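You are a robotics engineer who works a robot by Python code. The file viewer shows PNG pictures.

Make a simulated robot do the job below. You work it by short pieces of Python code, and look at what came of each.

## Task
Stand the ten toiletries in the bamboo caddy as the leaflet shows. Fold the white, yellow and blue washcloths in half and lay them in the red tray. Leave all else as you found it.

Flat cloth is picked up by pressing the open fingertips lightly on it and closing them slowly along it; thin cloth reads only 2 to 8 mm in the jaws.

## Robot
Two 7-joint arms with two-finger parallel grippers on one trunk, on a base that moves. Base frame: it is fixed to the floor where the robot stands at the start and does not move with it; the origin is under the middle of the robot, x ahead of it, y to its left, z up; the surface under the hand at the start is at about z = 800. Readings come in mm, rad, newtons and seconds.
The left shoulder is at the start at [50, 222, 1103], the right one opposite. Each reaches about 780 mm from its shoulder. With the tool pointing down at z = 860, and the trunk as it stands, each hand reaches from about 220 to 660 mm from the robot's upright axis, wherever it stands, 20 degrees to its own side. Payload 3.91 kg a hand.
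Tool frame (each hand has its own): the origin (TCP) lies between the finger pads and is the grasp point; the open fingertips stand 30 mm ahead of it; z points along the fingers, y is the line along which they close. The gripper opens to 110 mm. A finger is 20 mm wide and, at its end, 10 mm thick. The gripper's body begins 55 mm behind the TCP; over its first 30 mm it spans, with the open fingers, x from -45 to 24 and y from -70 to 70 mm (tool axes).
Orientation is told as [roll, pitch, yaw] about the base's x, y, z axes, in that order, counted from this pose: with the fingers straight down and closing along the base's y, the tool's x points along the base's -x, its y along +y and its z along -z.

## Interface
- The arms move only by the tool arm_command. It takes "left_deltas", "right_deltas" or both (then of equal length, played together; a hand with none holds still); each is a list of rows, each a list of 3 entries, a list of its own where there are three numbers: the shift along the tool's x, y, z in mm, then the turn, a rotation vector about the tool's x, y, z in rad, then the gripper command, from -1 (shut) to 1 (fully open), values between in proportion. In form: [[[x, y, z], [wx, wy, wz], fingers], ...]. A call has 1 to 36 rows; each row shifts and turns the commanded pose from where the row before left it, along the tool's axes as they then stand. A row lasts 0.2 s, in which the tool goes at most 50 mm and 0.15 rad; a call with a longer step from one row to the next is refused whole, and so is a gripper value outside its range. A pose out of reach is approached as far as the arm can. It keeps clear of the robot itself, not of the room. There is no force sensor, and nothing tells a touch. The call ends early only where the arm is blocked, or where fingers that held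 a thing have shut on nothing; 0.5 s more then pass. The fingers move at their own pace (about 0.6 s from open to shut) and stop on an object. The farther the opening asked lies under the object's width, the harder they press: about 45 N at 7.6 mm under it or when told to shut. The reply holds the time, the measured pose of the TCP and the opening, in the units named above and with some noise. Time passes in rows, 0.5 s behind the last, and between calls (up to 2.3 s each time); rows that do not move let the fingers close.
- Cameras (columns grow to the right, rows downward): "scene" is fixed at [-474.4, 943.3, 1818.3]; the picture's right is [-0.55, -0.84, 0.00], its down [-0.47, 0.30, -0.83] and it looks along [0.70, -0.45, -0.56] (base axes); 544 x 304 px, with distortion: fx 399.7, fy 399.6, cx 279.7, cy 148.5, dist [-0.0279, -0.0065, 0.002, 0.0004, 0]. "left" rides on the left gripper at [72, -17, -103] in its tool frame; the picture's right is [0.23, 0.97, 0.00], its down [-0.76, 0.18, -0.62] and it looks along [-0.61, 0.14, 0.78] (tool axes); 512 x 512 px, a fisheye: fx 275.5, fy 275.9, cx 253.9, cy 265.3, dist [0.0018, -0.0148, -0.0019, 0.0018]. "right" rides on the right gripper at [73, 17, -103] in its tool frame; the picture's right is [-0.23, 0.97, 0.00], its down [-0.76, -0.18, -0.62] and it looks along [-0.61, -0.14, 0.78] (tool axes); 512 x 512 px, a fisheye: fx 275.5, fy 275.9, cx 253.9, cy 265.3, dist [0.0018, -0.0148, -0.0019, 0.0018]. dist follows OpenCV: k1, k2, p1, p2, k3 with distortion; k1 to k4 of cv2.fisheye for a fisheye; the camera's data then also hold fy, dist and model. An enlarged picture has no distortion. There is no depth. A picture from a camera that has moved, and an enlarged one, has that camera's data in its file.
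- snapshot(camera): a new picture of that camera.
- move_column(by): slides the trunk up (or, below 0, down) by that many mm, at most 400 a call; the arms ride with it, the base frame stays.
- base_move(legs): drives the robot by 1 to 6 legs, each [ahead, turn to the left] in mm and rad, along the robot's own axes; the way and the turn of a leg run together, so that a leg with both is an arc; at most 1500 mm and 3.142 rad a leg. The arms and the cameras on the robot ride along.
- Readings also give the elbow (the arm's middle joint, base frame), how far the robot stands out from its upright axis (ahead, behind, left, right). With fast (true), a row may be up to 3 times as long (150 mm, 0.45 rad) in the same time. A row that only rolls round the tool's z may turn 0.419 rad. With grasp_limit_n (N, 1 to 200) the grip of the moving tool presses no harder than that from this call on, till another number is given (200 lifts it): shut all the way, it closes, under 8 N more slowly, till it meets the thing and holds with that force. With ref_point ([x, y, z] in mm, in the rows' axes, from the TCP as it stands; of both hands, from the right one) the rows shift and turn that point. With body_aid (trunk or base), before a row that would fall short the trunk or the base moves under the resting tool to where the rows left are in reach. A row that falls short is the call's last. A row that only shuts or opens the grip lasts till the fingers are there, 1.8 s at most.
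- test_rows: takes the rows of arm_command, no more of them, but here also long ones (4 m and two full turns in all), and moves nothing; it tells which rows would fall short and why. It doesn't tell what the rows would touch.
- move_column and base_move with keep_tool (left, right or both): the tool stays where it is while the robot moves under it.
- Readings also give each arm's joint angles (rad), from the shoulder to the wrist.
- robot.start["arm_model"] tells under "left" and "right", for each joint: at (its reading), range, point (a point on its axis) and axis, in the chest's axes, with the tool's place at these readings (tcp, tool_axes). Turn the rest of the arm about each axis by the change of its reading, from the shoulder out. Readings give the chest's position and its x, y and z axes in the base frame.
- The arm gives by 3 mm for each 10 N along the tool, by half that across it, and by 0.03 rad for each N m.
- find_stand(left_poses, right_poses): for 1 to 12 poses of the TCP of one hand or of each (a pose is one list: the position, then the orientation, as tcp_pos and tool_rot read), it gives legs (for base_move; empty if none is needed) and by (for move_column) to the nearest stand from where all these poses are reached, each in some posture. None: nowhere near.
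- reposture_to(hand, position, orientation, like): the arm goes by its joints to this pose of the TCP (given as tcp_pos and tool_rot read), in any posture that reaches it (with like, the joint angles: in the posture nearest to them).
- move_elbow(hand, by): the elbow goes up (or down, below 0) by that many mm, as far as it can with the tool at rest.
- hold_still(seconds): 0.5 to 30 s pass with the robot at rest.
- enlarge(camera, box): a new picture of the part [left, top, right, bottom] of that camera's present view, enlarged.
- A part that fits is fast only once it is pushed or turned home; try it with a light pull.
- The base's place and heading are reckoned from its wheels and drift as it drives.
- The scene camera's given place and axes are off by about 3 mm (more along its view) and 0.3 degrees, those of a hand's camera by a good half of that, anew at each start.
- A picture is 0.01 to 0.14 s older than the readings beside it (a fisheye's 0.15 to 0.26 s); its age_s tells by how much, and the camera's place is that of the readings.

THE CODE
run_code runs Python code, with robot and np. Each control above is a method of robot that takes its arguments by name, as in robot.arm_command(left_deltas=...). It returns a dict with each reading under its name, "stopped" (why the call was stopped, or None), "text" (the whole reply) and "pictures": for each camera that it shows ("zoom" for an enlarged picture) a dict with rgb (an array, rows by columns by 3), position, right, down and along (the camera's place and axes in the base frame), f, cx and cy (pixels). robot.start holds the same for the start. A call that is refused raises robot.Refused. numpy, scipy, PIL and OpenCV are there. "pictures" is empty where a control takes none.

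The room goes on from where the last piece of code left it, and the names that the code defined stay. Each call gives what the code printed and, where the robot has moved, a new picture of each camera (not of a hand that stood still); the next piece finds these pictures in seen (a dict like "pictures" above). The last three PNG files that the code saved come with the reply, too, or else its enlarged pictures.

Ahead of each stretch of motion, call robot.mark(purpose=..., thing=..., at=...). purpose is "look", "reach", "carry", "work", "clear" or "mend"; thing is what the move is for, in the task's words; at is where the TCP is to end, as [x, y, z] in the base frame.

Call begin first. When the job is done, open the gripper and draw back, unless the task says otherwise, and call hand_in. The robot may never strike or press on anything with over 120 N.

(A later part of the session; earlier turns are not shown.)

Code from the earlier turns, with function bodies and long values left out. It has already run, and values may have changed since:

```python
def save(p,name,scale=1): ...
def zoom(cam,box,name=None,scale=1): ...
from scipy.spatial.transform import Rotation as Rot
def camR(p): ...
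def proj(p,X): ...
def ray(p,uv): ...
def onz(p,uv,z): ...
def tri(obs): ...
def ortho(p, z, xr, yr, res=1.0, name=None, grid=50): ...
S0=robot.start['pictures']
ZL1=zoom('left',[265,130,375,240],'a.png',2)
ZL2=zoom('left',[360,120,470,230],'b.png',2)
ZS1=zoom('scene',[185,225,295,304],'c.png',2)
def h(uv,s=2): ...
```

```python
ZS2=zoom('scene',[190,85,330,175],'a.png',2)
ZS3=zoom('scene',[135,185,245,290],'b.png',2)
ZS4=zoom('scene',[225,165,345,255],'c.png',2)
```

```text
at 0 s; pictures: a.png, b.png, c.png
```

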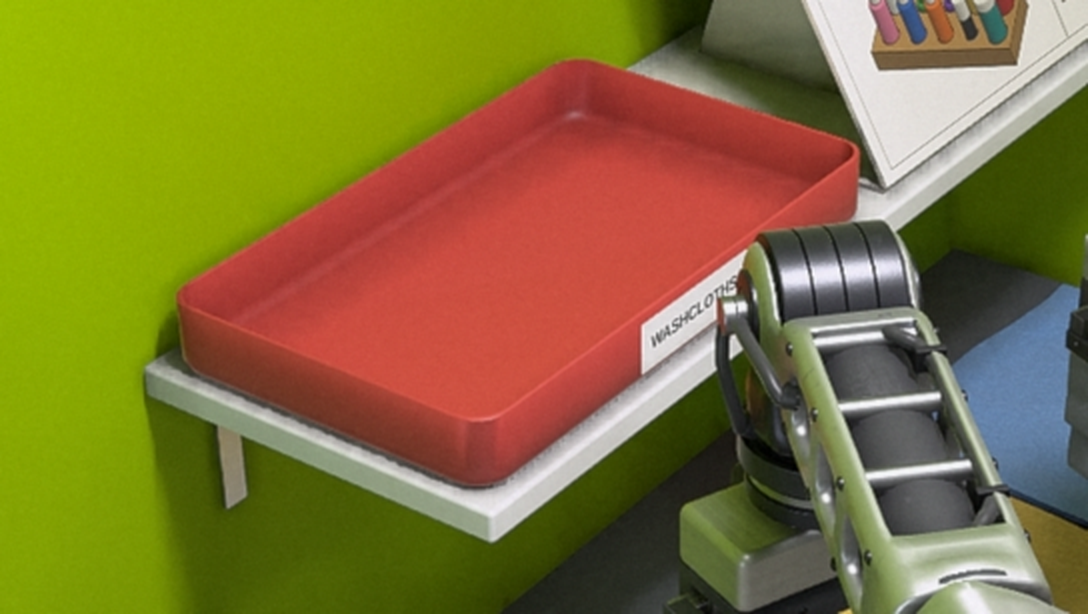

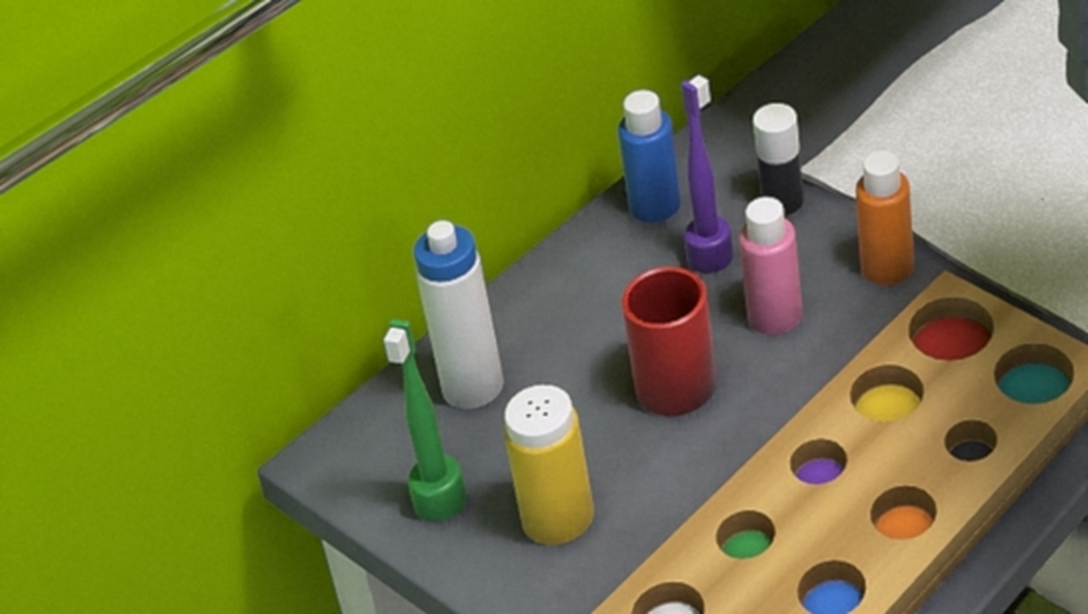

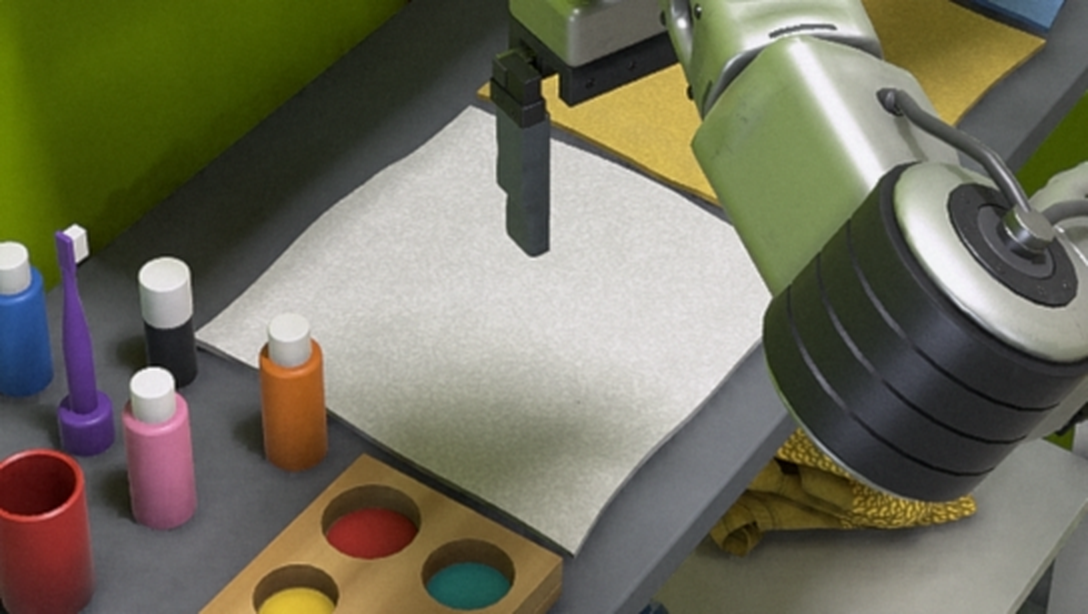

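```python
ZR1=zoom('right',[400,200,512,480],'a.png',2)
ZL3=zoom('left',[0,330,120,500],'b.png',2)
ZR2=zoom('right',[300,40,512,260],'c.png',2)
```

```text
at 0 s; pictures: a.png, b.png, c.png
```

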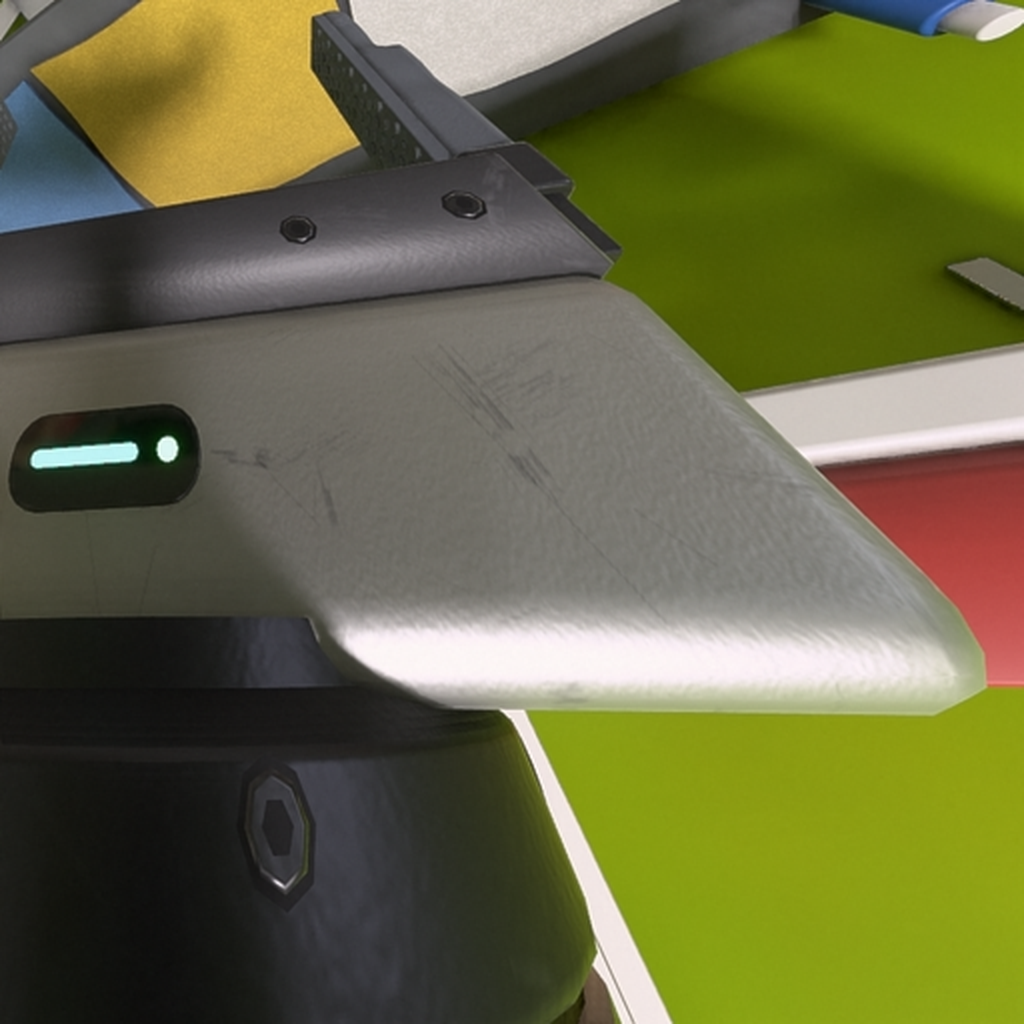

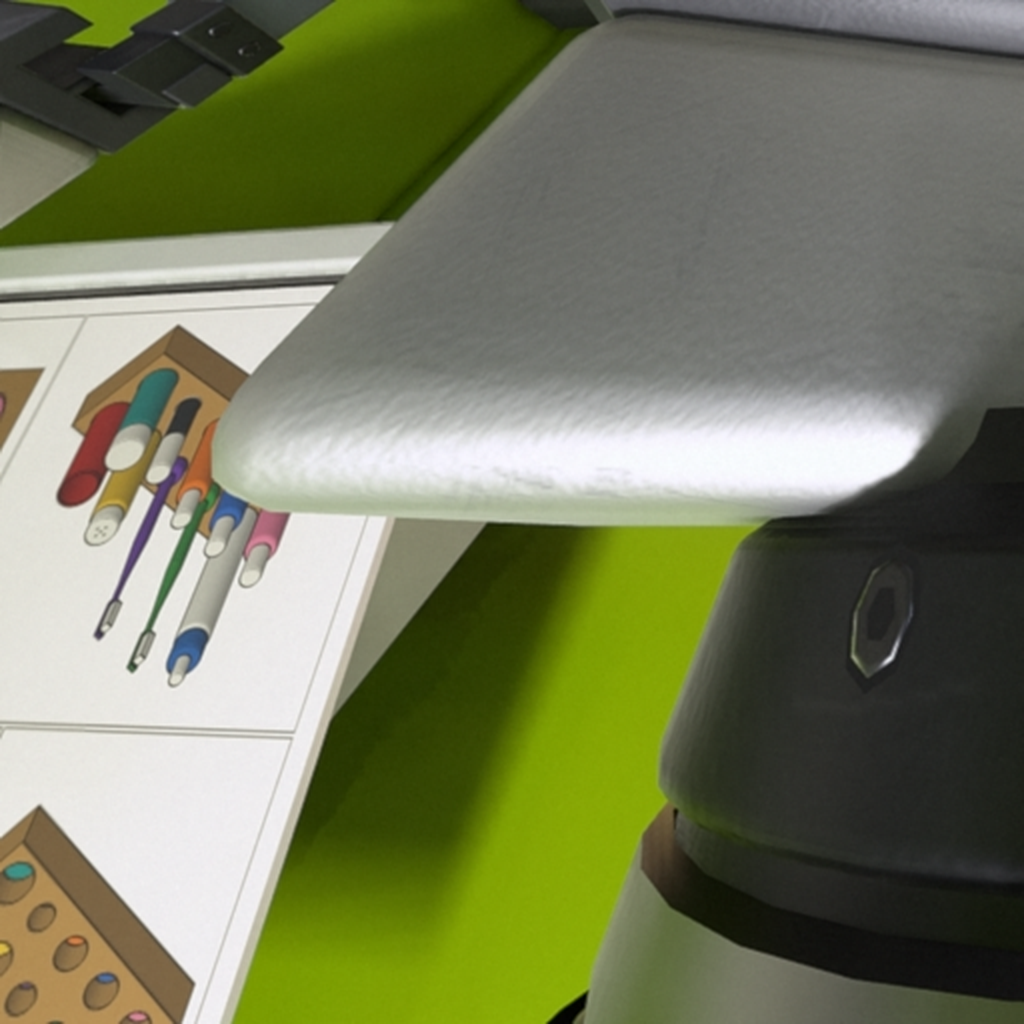

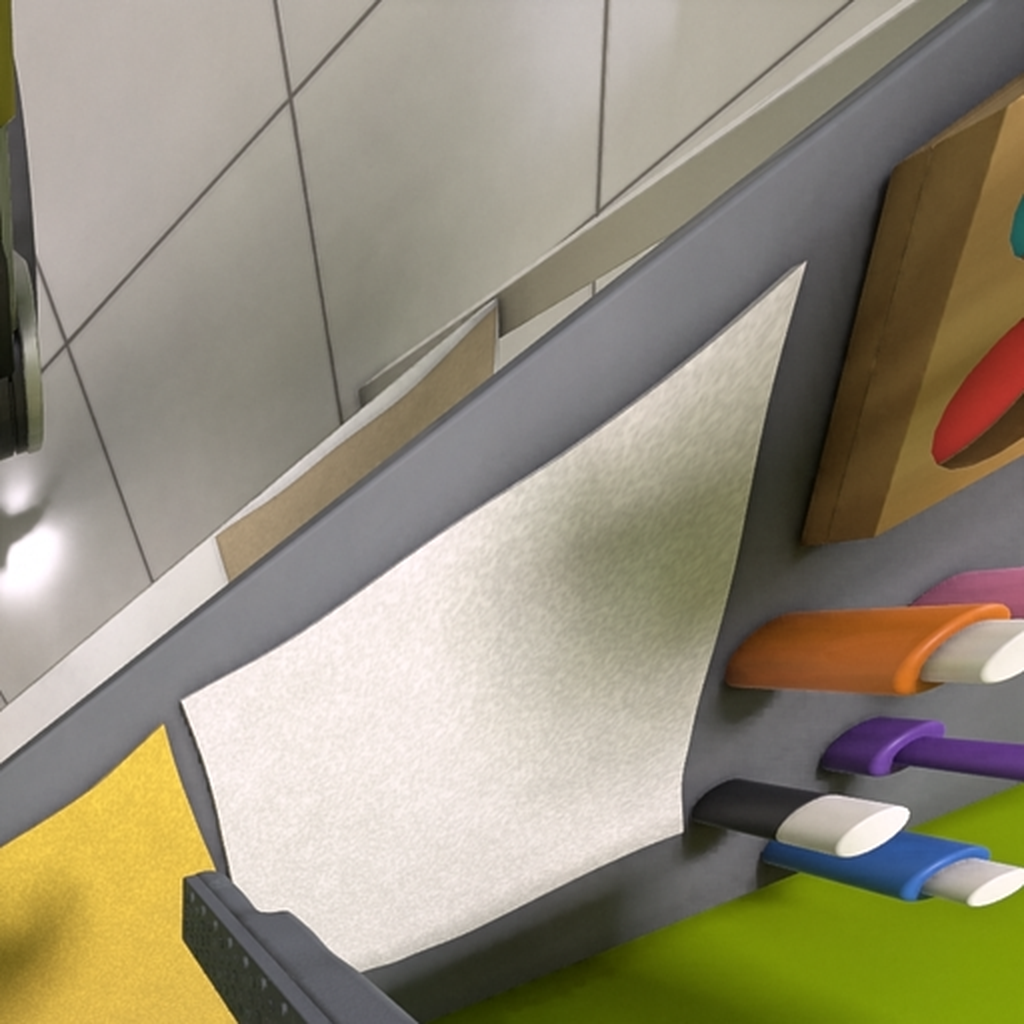

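```python
ZT=801.0
pts={'tab BL':onz(ZS3,h((260,470)),ZT),'tab back1':onz(ZS4,h((410,2)),ZT),'tab back2':onz(ZS3,h((622,180)),ZT),
 'tab FL':onz(ZL2,h((878,188)),ZT),'tab front1':onz(ZL1,h((0,97)),ZT),'tab front2':onz(ZL2,h((0,342)),ZT),'tab left':onz(ZL2,h((533,1020)),ZT),
 'tab BR':onz(ZS2,h((952,250)),ZT),'tab FR':onz(S0['scene'],(975/2.5,366/2.5),ZT)}
for k,v in pts.items(): print(k,v)
d=pts['tab BR']-pts['tab BL']; print(np.degrees(np.arctan2(d[0],-d[1])))
d=pts['tab front1']-pts['tab FL']; print(np.degrees(np.arctan2(d[0],-d[1])))
A=np.radians(20.0)
def T(X):
    X=np.asarray(X,float); c,s=np.cos(A),np.sin(A)
    return np.stack([X[...,0]*c+X[...,1]*s,-X[...,0]*s+X[...,1]*c,X[...,2]],-1)
def B(U):
    U=np.asarray(U,float); c,s=np.cos(A),np.sin(A)
    return np.stack([U[...,0]*c-U[...,1]*s,U[...,0]*s+U[...,1]*c,U[...,2]],-1)
for k,v in pts.items(): print(k,T(v))
print('white cloth')
for n,o in {'FL':[(ZS4,h((574,555))),(ZR2,h((806,262)))],'BL':[(ZS4,h((196,335))),(ZR2,h((683,833)))],
  'orange top':[(ZS4,h((289,326))),(ZR2,h((1012,652)))],'black top':[(ZS4,h((164,271))),(ZR2,h((873,830)))],'blue top':[(ZS4,h((10,254))),(ZR2,h((997,885)))]}.items():
    X,res=tri(o); print(n,X,T(X),np.array(res))
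# shelf: back-left top corner at the wall
def onu(p,uv,u):
    d=T(ray(p,uv)); o=T(p['position']); return o+d*(u-o[0])/d[0]
for u in (730,740,750): print(u,onu(ZS2,h((146,367)),u))
```

```text
tab BL [476.7 852.3 801. ]
tab back1 [722.3 239.5 801. ]
tab back2 [579.3 592.7 801. ]
tab FL [132.7 712.3 801. ]
tab front1 [252.3 412.6 801. ]
tab front2 [207.9 528.  801. ]
tab left [350.8 801.  801. ]
tab BR [ 892.6 -188.3  801. ]
tab FR [ 534.3 -319.3  801. ]
21.787583828352222
21.75784462369596
tab BL [739.4 637.9 801. ]
tab back1 [760.6 -22.  801. ]
tab back2 [747.1 358.9 801. ]
tab FL [368.3 623.9 801. ]
tab front1 [378.2 301.5 801. ]
tab front2 [375.9 425.  801. ]
tab left [603.6 632.7 801. ]
tab BR [ 774.4 -482.2  801. ]
tab FR [ 392.9 -482.8  801. ]
white cloth
FL [281.8 414.2 807.9] [406.5 292.8 807.9] [0.5 0.5]
BL [516.4 498.4 812.3] [655.7 291.7 812.3] [0.9 0.9]
orange top [421. 490. 887.] [563.2 316.5 887. ] [0.9 0.9]
black top [503.3 517.9 874.3] [650.  314.5 874.3] [1.5 1.5]
blue top [543.4 584.2 888.2] [710.4 363.1 888.2] [1.3 1.3]
730 [ 730.   333.9 1129. ]
740 [ 740.   325.5 1120.9]
750 [ 750.   317.1 1112.9]
at 0 s; pictures: none, as the robot has not moved
```

```python
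A=np.radians(21.75)
for k,v in pts.items(): print(k,T(v))
# line along v seen in two cameras -> (u,z)
def vline(obs):
    M=[];b=[]
    for p,uv in obs:
        d=T(ray(p,uv)); o=T(p['position']); n=np.array([d[2],-d[0]]); n/=np.linalg.norm(n); M.append(n); b.append(n@o[[0,2]])
    x=np.linalg.lstsq(np.array(M),np.array(b),rcond=None)[0]; return x,np.array(M)@x-b
print('shelf front bottom',vline([(ZS2,h((493,541))),(ZS2,h((1000,155))),(ZR1,h((742,393))),(ZR1,h((1020,346))),(ZL3,h((5,246))),(ZL3,h((385,222)))]))
print('tray front rim',vline([(ZS2,h((600,342))),(ZS2,h((800,195))),(ZR1,h((1010,686)))]))
def onzT(p,uv,z): return T(onz(p,uv,z))
for z in (1105,1110,1115):
    print(z,'shelf top FL',onzT(ZS2,h((493,517)),z),'BL',onzT(ZS2,h((146,367)),z))
print('can',[onzT(ZS3,h((471,384)),ZT)],)
for n,b,t in [('white',(471,383),(441,231)),('green',(438,498),(400,325)),('yellow',(556,513),(538,408)),('red',(675,382),(665,294)),('pink',(775,313),(765,209)),('orange',(887,263),(881,163)),('purple',(710,254),(691,83)),('blue',(655,202),(642,101)),('black',(781,198),(776,117))]:
    P=onz(ZS3,h(b),ZT); d=ray(ZS3,h(t)); o=ZS3['position']
    s=((P-o)[:2]@d[:2])/(d[:2]@d[:2]); print(n,T(P),T(o+s*d))
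```

```text
tab BL [758.6 615.  801. ]
tab back1 [759.6 -45.2 801. ]
tab back2 [757.7 335.9 801. ]
tab FL [387.2 612.4 801. ]
tab front1 [387.2 289.8 801. ]
tab front2 [388.7 413.4 801. ]
tab left [622.6 614.  801. ]
tab BR [ 759.3 -505.7  801. ]
tab FR [ 378.  -494.6  801. ]
shelf front bottom (array([ 556.4, 1084.8]), array([ 1.5, -1.2,  0.2,  0.6, -0.7, -0.3]))
tray front rim (array([ 566.4, 1141.7]), array([-0.4,  0.4, -0. ]))
1105 shelf top FL [ 551.9  286.5 1105. ] BL [ 768.8  285.6 1105. ]
1110 shelf top FL [ 547.4  291.9 1110. ] BL [ 762.8  291.  1110. ]
1115 shelf top FL [ 542.9  297.2 1115. ] BL [ 756.8  296.4 1115. ]
can [array([710.2, 506.1, 801. ])]
white [710.7 505.6 801. ] [710.2 504.9 920.2]
green [664.6 571.8 801. ] [664.2 571.2 933.9]
yellow [605.4 542.1 801. ] [604.9 541.5 883.4]
red [616.4 438.1 801. ] [615.6 437.2 871.4]
pink [604.8 365.3 801. ] [604.6 365.2 884.8]
orange [576.5 295.8 801. ] [576.4 295.7 882.4]
purple [668.7 351.7 801. ] [668.2 351.1 937.1]
blue [727.1 338.3 801. ] [726.8 338.  884. ]
black [665.4 290.4 801. ] [664.3 289.3 867.9]
at 0 s; pictures: none, as the robot has not moved
```

```python
z=zoom('left',[300,0,512,200],'a.png',2)
z=zoom('left',[100,0,400,120],'b.png',2)
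z=zoom('left',[400,150,512,450],'c.png',2)
```

```text
at 0 s; pictures: a.png, b.png, c.png
```

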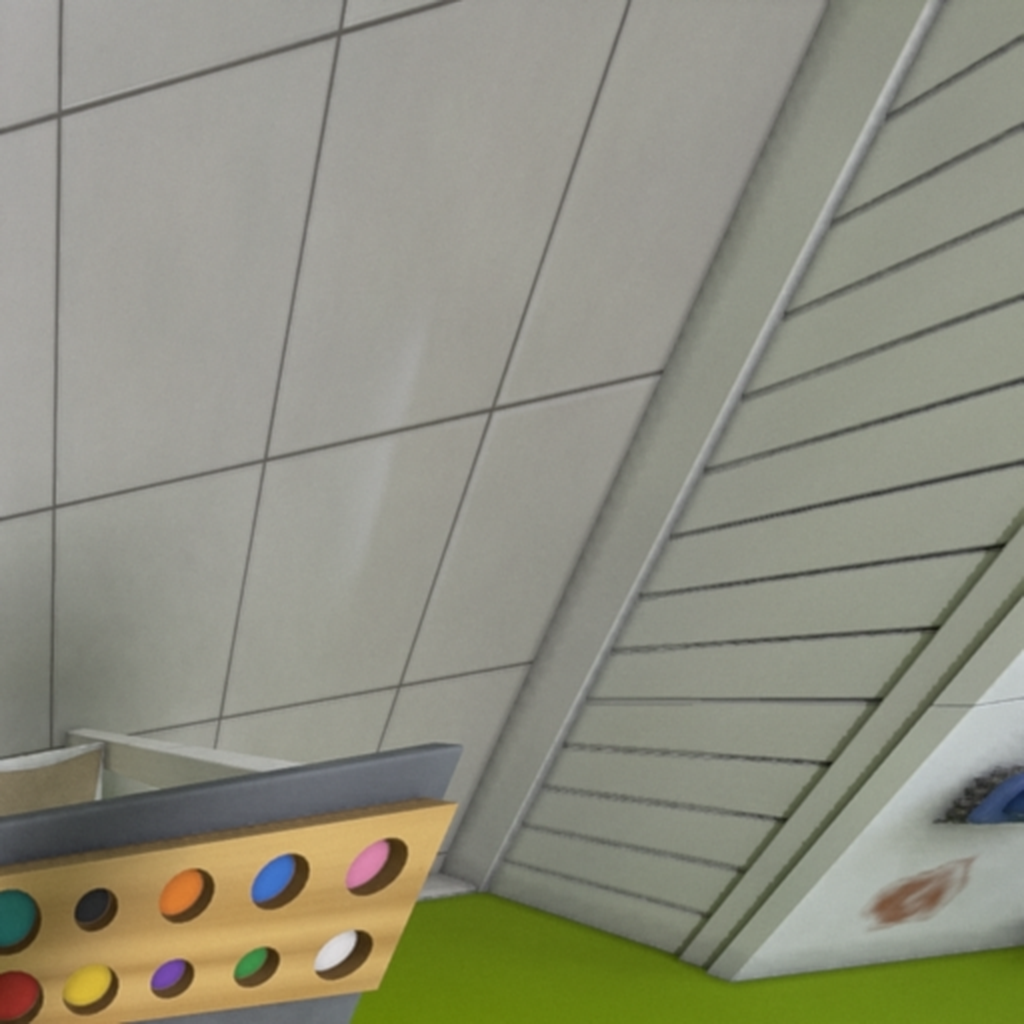

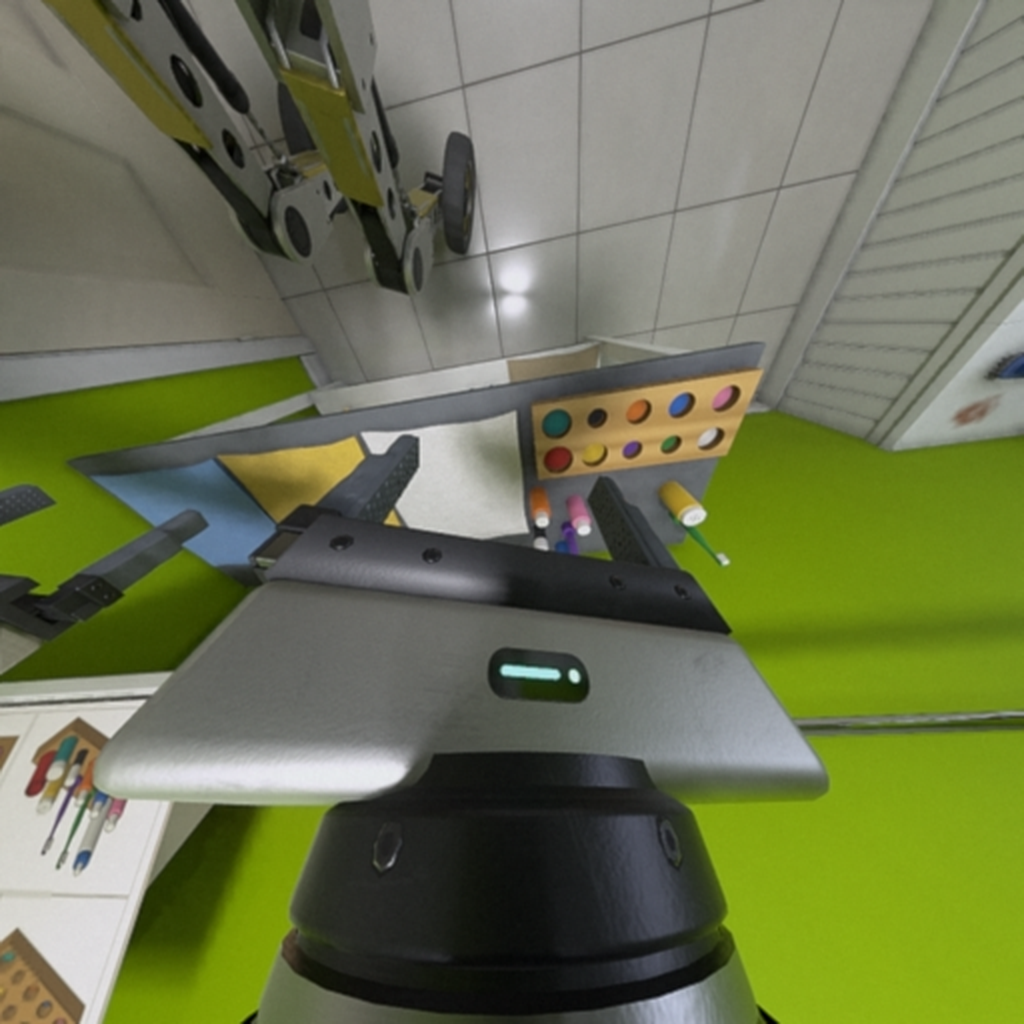

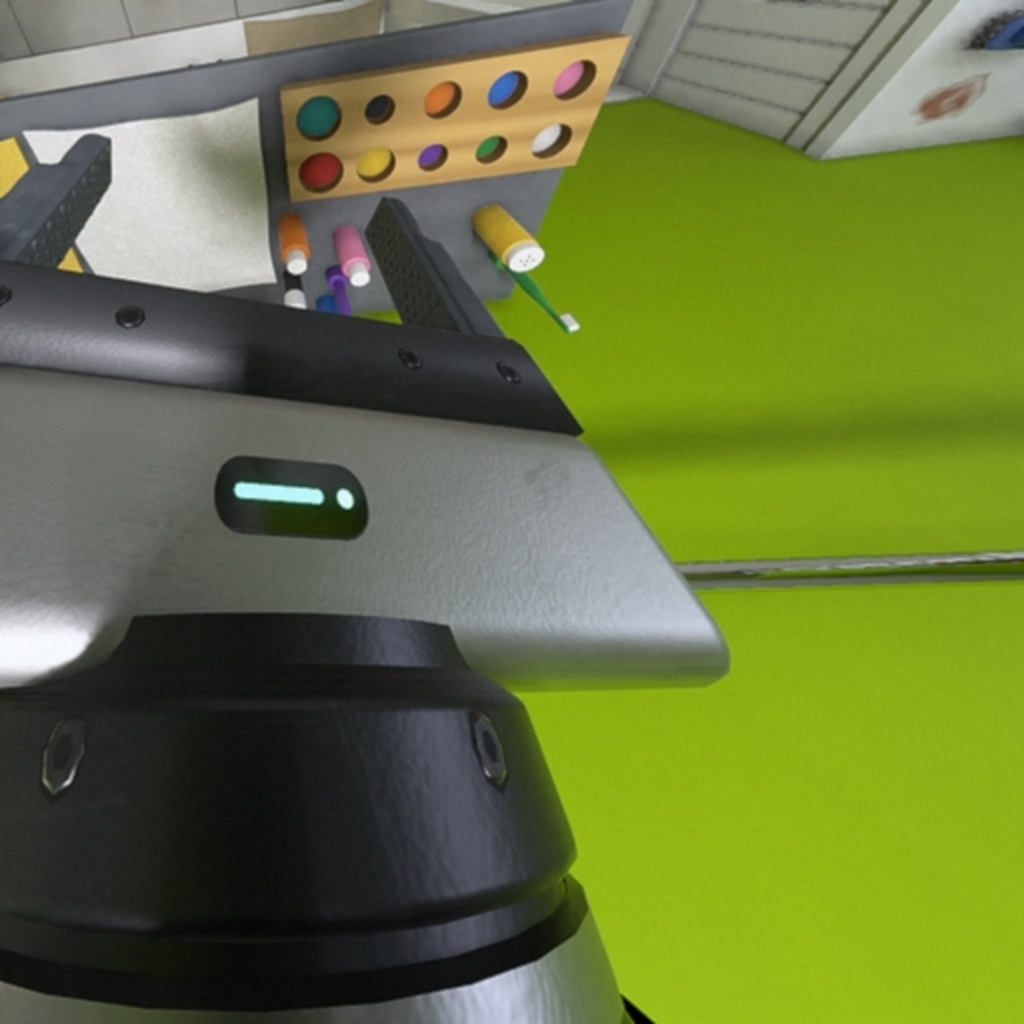

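```python
z=zoom('left',[440,60,512,260],'a.png',2); print({a:b for a,b in z.items() if a!='rgb'})
z=zoom('left',[470,0,512,120],'b.png',2); print({a:b for a,b in z.items() if a!='rgb'})
z=zoom('left',[472,150,512,230],'c.png',2); print({a:b for a,b in z.items() if a!='rgb'})
```

```text
{'position': array([ 186.4,  384. , 1180.6]), 'right': array([-0.2,  1. ,  0. ]), 'down': array([0.8, 0.2, 0.6]), 'along': array([ 0.6,  0.1, -0.8]), 'f': 241.3, 'cx': -5.8, 'cy': 517.3, 'age_s': 0.198}
{'position': array([ 186.4,  384. , 1180.6]), 'right': array([-0.2,  1. ,  0. ]), 'down': array([0.8, 0.2, 0.6]), 'along': array([ 0.6,  0.1, -0.8]), 'f': 377.4, 'cx': -297.6, 'cy': 809.2, 'age_s': 0.198}
{'position': array([ 186.4,  384. , 1180.6]), 'right': array([-0.2,  1. ,  0. ]), 'down': array([0.8, 0.2, 0.6]), 'along': array([ 0.6,  0.1, -0.8]), 'f': 960.1, 'cx': -988.4, 'cy': 670.1, 'age_s': 0.198}
at 0 s; pictures: a.png, b.png, c.png
```

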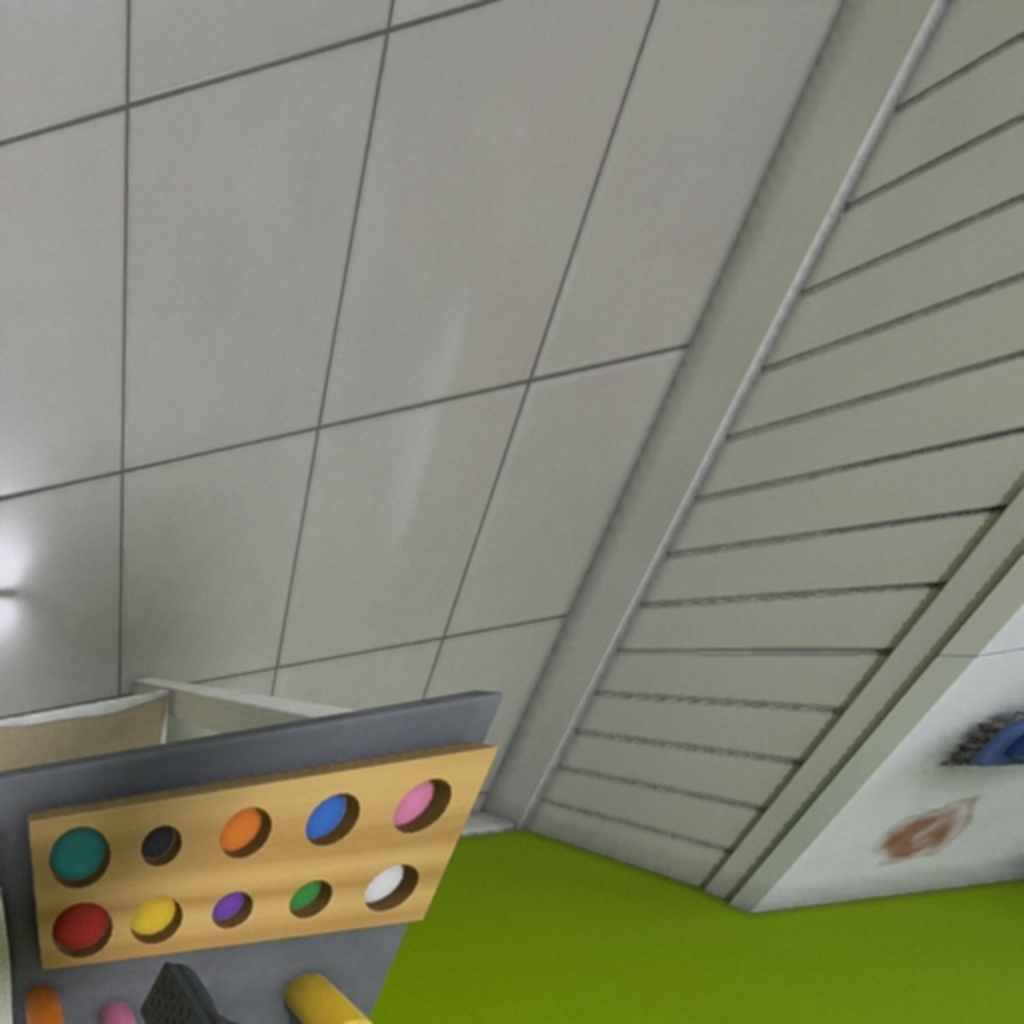

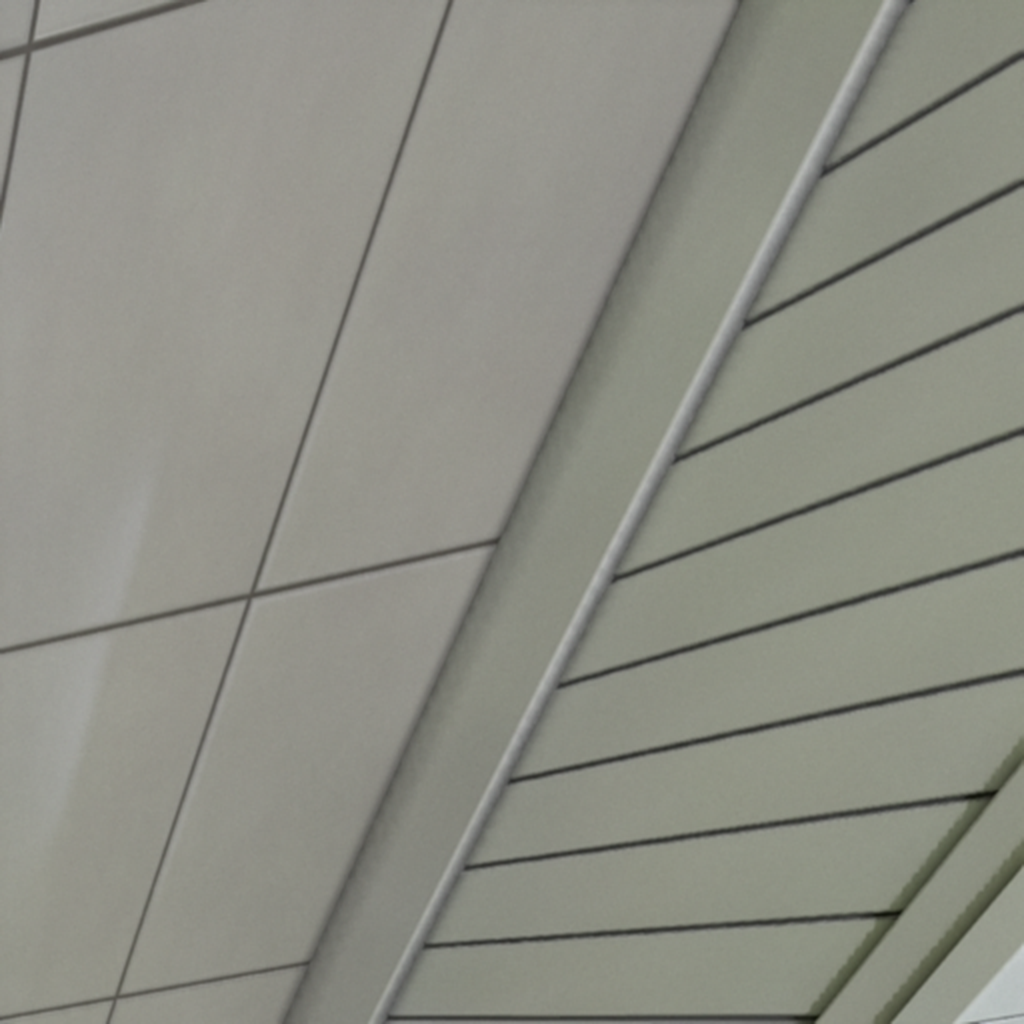

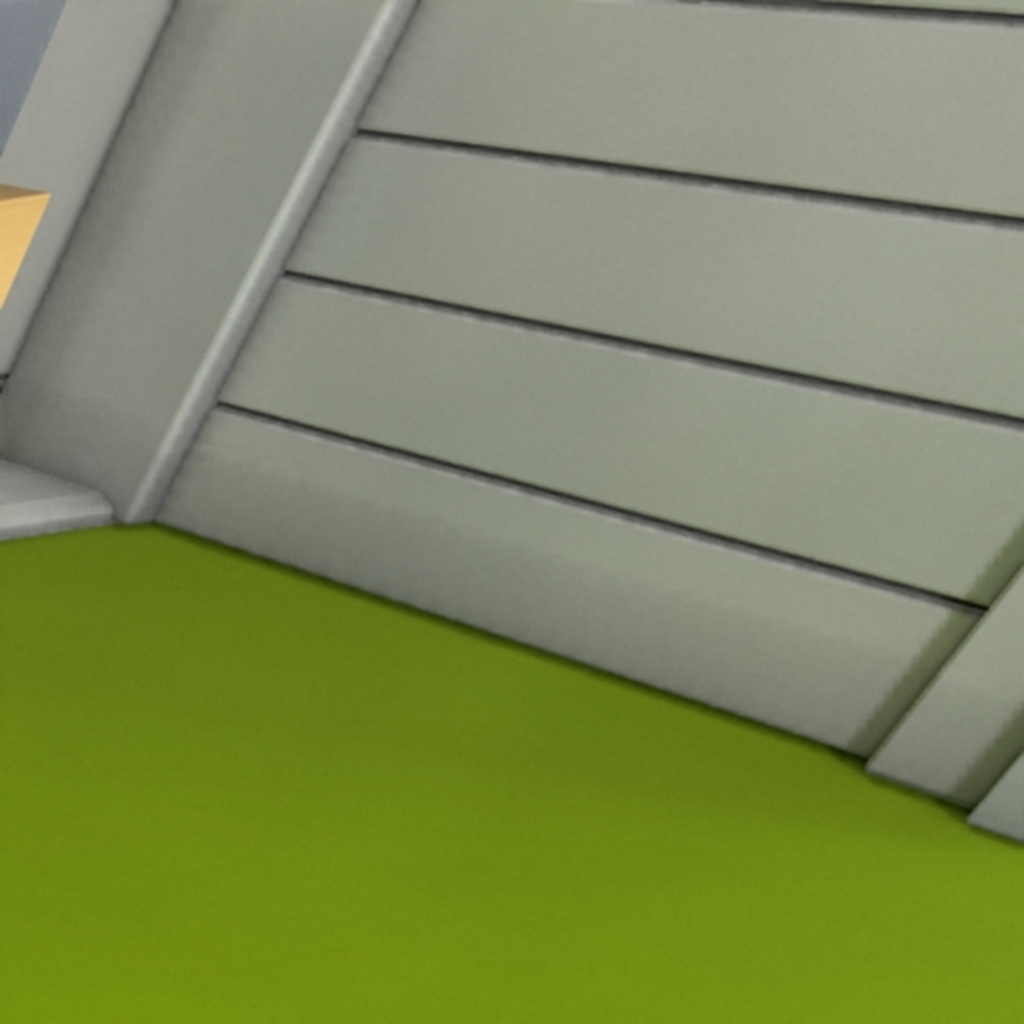

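```python
z=zoom('right',[0,0,200,200],'a.png',2)
z=zoom('right',[0,200,150,480],'b.png',2)
z=zoom('scene',[260,85,380,155],'c.png',2)
```

```text
at 0 s; pictures: a.png, b.png, c.png
```

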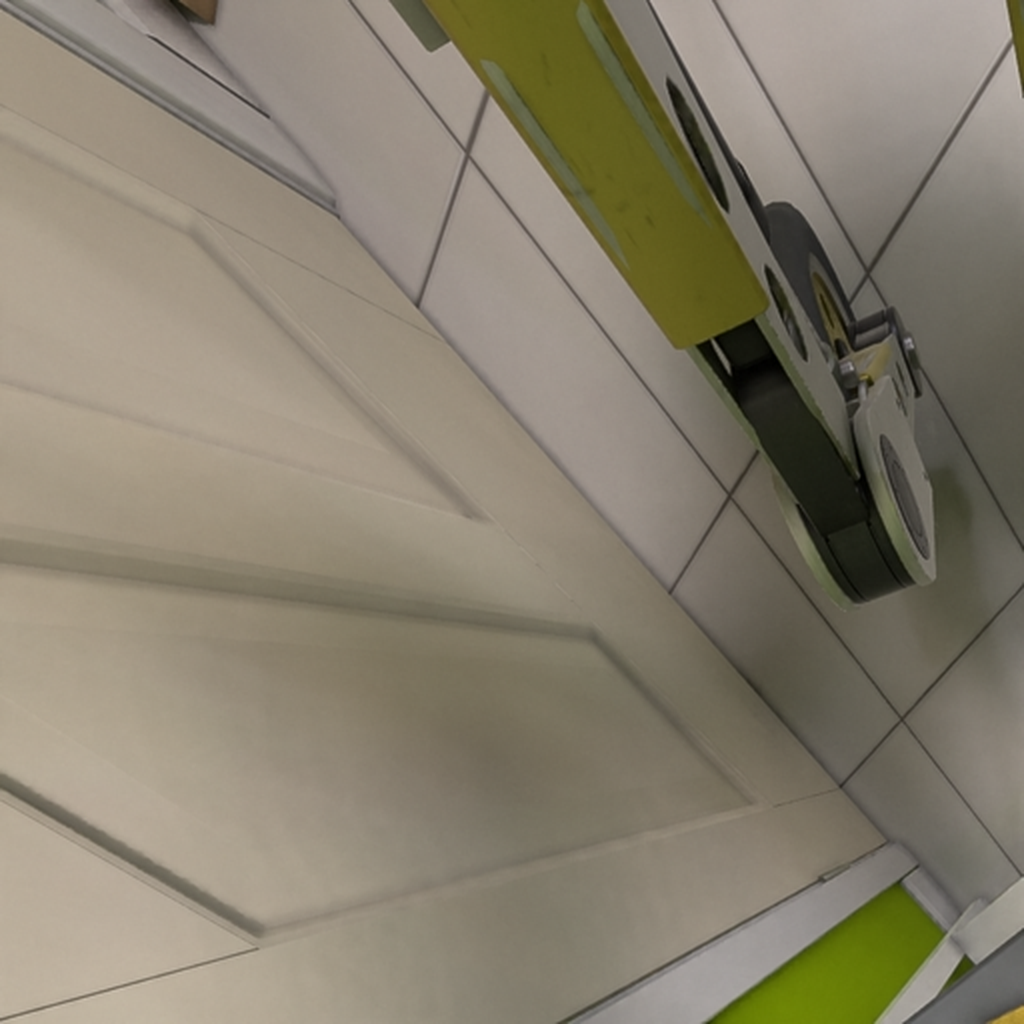

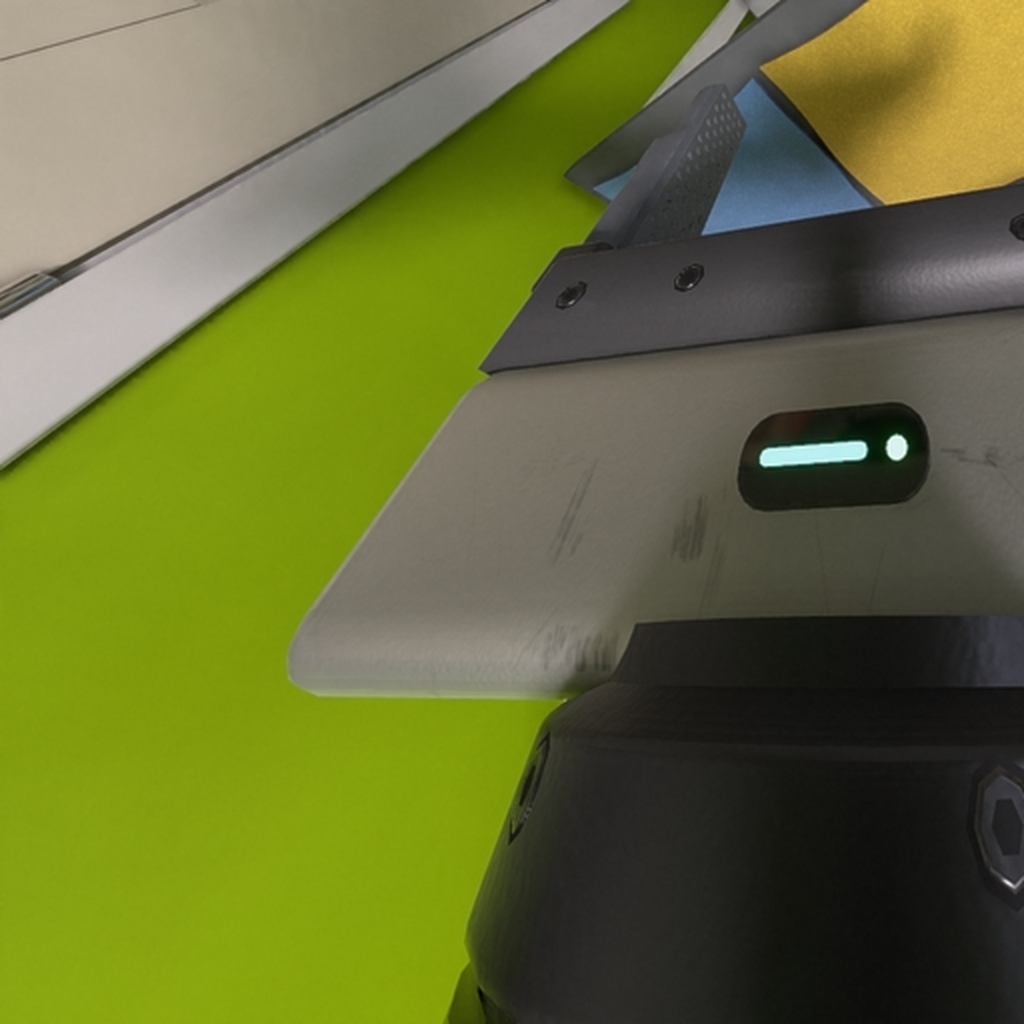

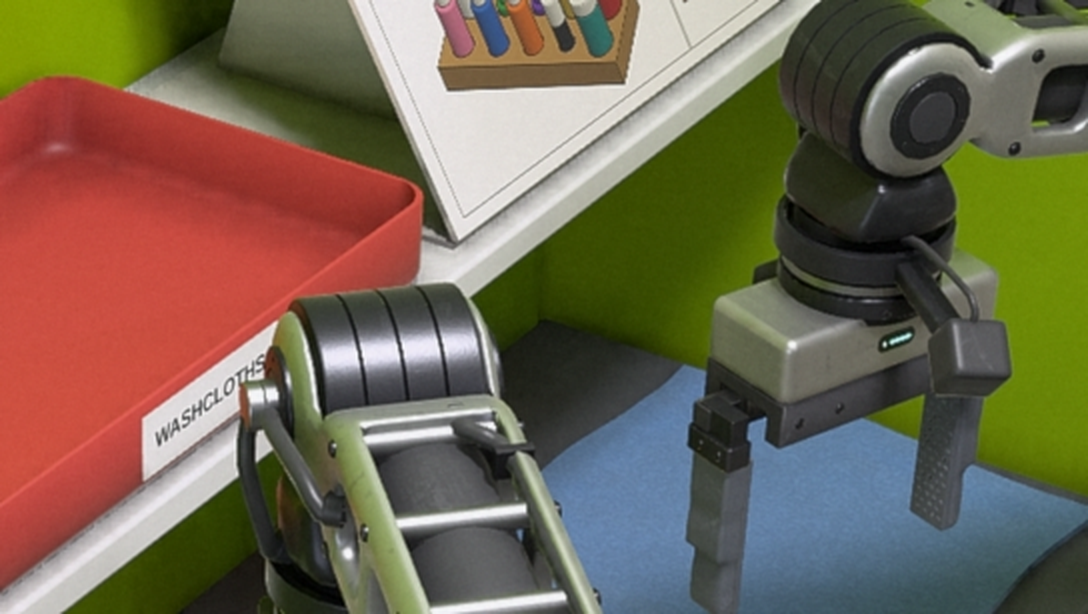

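```python
R0=np.diag([-1.,1,-1])
def rpy2R(r): return Rot.from_euler('xyz',r).as_matrix()@R0
def R2rpy(R): return Rot.from_matrix(R@R0.T).as_euler('xyz')
st=robot.start
def intool(p,uv,st,hand,axis,val):
    Rt=rpy2R(st[hand+'_tool_rot']); o=Rt.T@(p['position']-np.array(st[hand+'_tcp_pos'])); d=Rt.T@ray(p,uv)
    return o+d*(val-o[axis])/d[axis]
L0=S0['left']
for n,uv,x in [('rail corner R',(1075,890),24),('rail lowR',(1020,778),24),('rail L',(95,780),24),('rail lowL',(165,648),24),('house topR',(1130,1080),22),('house topL',(0,1010),22),('tip R',(842,543),10),('tip R2',(870,548),10),('step R',(925,620),10),('step R0',(905,612),10),('tip L',(368,447),10),('tipL2',(335,443),10),('stepL',(265,492),10),('tipR back',(812,605),-10)]:
    print(n,intool(L0,h(uv,2.4),st,'left',0,x))
ZL4=zoom('left',[400,150,512,450])
ZS5=zoom('scene',[60,150,180,240],'a.png',2)
# floor seen
for uv in [(0,0),(500,0),(1020,0),(830,0),(445,865)]:
    pass
print('rail',vline([(ZL4,h((700,575))),(ZL4,h((1020,567))),(S0['scene'],(2,277)),(S0['scene'],(158,176))]))
ZL5=zoom('left',[300,0,512,200])
for uv in [(0,0),(500,0),(825,0),(445,865)]: print(onzT(ZL5,h(uv),0))
ZR3=zoom('right',[0,0,200,200])
for uv in [(340,215),(890,843),(212,25),(215,55),(700,0)]: print(onzT(ZR3,h(uv),0))
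```

```text
rail corner R [ 24.   53.8 -73.5]
rail lowR [ 24.   52.8 -54.9]
rail L [ 24.  -53.2 -75. ]
rail lowL [ 24.  -54.6 -56.4]
house topR [ 22.   54.7 -99.7]
house topL [ 22.  -53.9 -99. ]
tip R [10.  56.5 31. ]
tip R2 [10.  65.2 32.5]
step R [10.  69.5  4. ]
step R0 [10.  64.5  5.3]
tip L [ 10.  -56.8  29.7]
tipL2 [ 10.  -64.6  29.2]
stepL [ 10.  -69.9   3.1]
tipR back [-10.   57.1  32.3]
rail (array([ 708.2, 1123.2]), array([-0.5,  0.5,  0.1, -0.1]))
[-251.   471.7    0. ]
[-171.3 1002.8    0. ]
[-119.5 1348.4    0. ]
[ 752.7 1362.6    0. ]
[-558.5 -538.7    0. ]
[ 231.9 -537.5    0. ]
[-664.2 -506.3    0. ]
[-659.4 -525.8    0. ]
[-382.8  -80.4    0. ]
at 0 s; pictures: a.png
```

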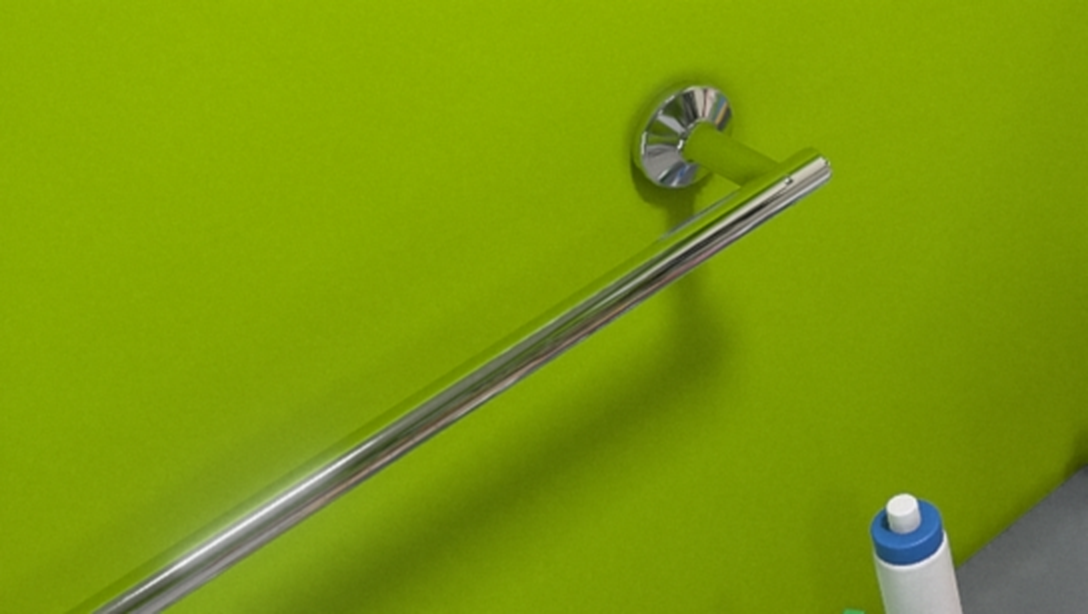

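```python
print('rail end',onu(ZS5,h((820,165)),708),'post',onu(ZS5,h((690,136)),770))
from scipy.optimize import least_squares
AM=robot.start['arm_model']
def fk(hand,q):
    m=AM[hand]; R=np.eye(3); t=np.zeros(3); P=[];Ax=[]
    for i in range(7):
        a=np.array(m['axis'][i]); a=a/np.linalg.norm(a); p=np.array(m['point'][i])
        P.append(R@p+t); Ax.append(R@a)
        Ri=Rot.from_rotvec(a*(q[i]-m['at'][i])).as_matrix()
        t=t+R@(p-Ri@p); R=R@Ri
    return R@np.array(m['tcp'])+t, R@np.array(m['tool_axes']).T, np.array(P), np.array(Ax)
for hd in ('left','right'):
    p,R,P,Ax=fk(hd,AM[hd]['at']); print(p,np.linalg.norm(P[3]-P[1]),np.linalg.norm(P[5]-P[3]),np.linalg.norm(P[5]-P[1]))
    q=np.array(AM[hd]['at']); 
    for q4 in (0.035,0.3,0.6,1.0,2.5):
        q[3]=q4; P=fk(hd,q)[2]; print(' q4',q4,np.linalg.norm(P[5]-P[1]))
def Rz(a): return Rot.from_euler('z',a).as_matrix()
def Ry(a): return Rot.from_euler('y',a).as_matrix()
def Rx(a): return Rot.from_euler('x',a).as_matrix()
def ori(yaw,tilt=0,flip=False,side=0):
    # table frame; yaw: heading of the hand (deg), tilt: fingers lean toward that heading; flip: camera on far side
    R=Rz(np.radians(yaw))@Ry(-np.radians(tilt))@Rx(np.radians(side))@R0
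    return R@Rz(np.pi) if flip else R
print(ori(0,30)[:,2]*10)
def ik(hand,p,R,q0,w=0.3,el=None):
    rg=np.array(AM[hand]['range']); q0=np.clip(q0,rg[:,0]+0.021,rg[:,1]-0.021)
    def f(q):
        pp,RR,P,_=fk(hand,q)
        e=[pp-p,200*Rot.from_matrix(RR@R.T).as_rotvec(),w*(q-q0)]
        if el is not None: e.append([0.02*(P[3][2]-el)])
        return np.concatenate(e)
    s=least_squares(f,q0,bounds=(rg[:,0]+0.02,rg[:,1]-0.02),max_nfev=60)
    return s.x,float(np.linalg.norm(s.fun[:6]))
r=robot.find_stand(left_poses=[list(B([613,441,865]))+list(R2rpy(Rz(A)@ori(0,0))),list(B([708,508,895]))+list(R2rpy(Rz(A)@ori(0,30))),list(B([662,574,895]))+list(R2rpy(Rz(A)@ori(0,20))),list(B([723,341,870]))+list(R2rpy(Rz(A)@ori(-20,30))),list(B([439,335,870]))+list(R2rpy(Rz(A)@ori(0,0))),list(B([439,567,870]))+list(R2rpy(Rz(A)@ori(0,30)))])
print(r['text'])
```

```text
rail end [ 708.   511.8 1125.3] post [ 770.   529.7 1124.6]
[259.  400.4 -25.2] 298.2781587713053 288.7014028369104 320.1937538428881
 q4 0.035 586.2285604528869
 q4 0.3 585.0124453223325
 q4 0.6 571.270873719101
 q4 1.0 533.0928629463581
 q4 2.5 222.73843196340334
[398.2  65.8 -67.9] 298.2810252094491 288.64008730597345 468.07654288588316
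 q4 0.035 586.1672484504265
 q4 0.3 584.9589424551302
 q4 0.6 571.227380741516
 q4 1.0 533.0642751073515
 q4 2.5 222.77231736860674
[ 5.   0.  -8.7]
legs: [[0.0, -1.571], [-150.0, 0.0], [0.0, 1.571]]
by: 0.0
at 0 s; pictures: scene
```

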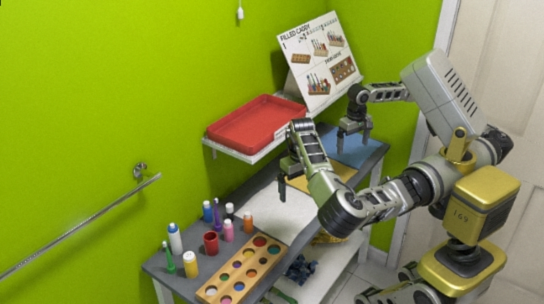

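```python
ZS6=zoom('scene',[150,215,210,285],'a.png',2)
ZS7=zoom('scene',[195,190,260,250],'b.png',2)
ZL6=zoom('left',[395,225,465,325],'c.png',2)
```

```text
at 0 s; pictures: a.png, b.png, c.png
```

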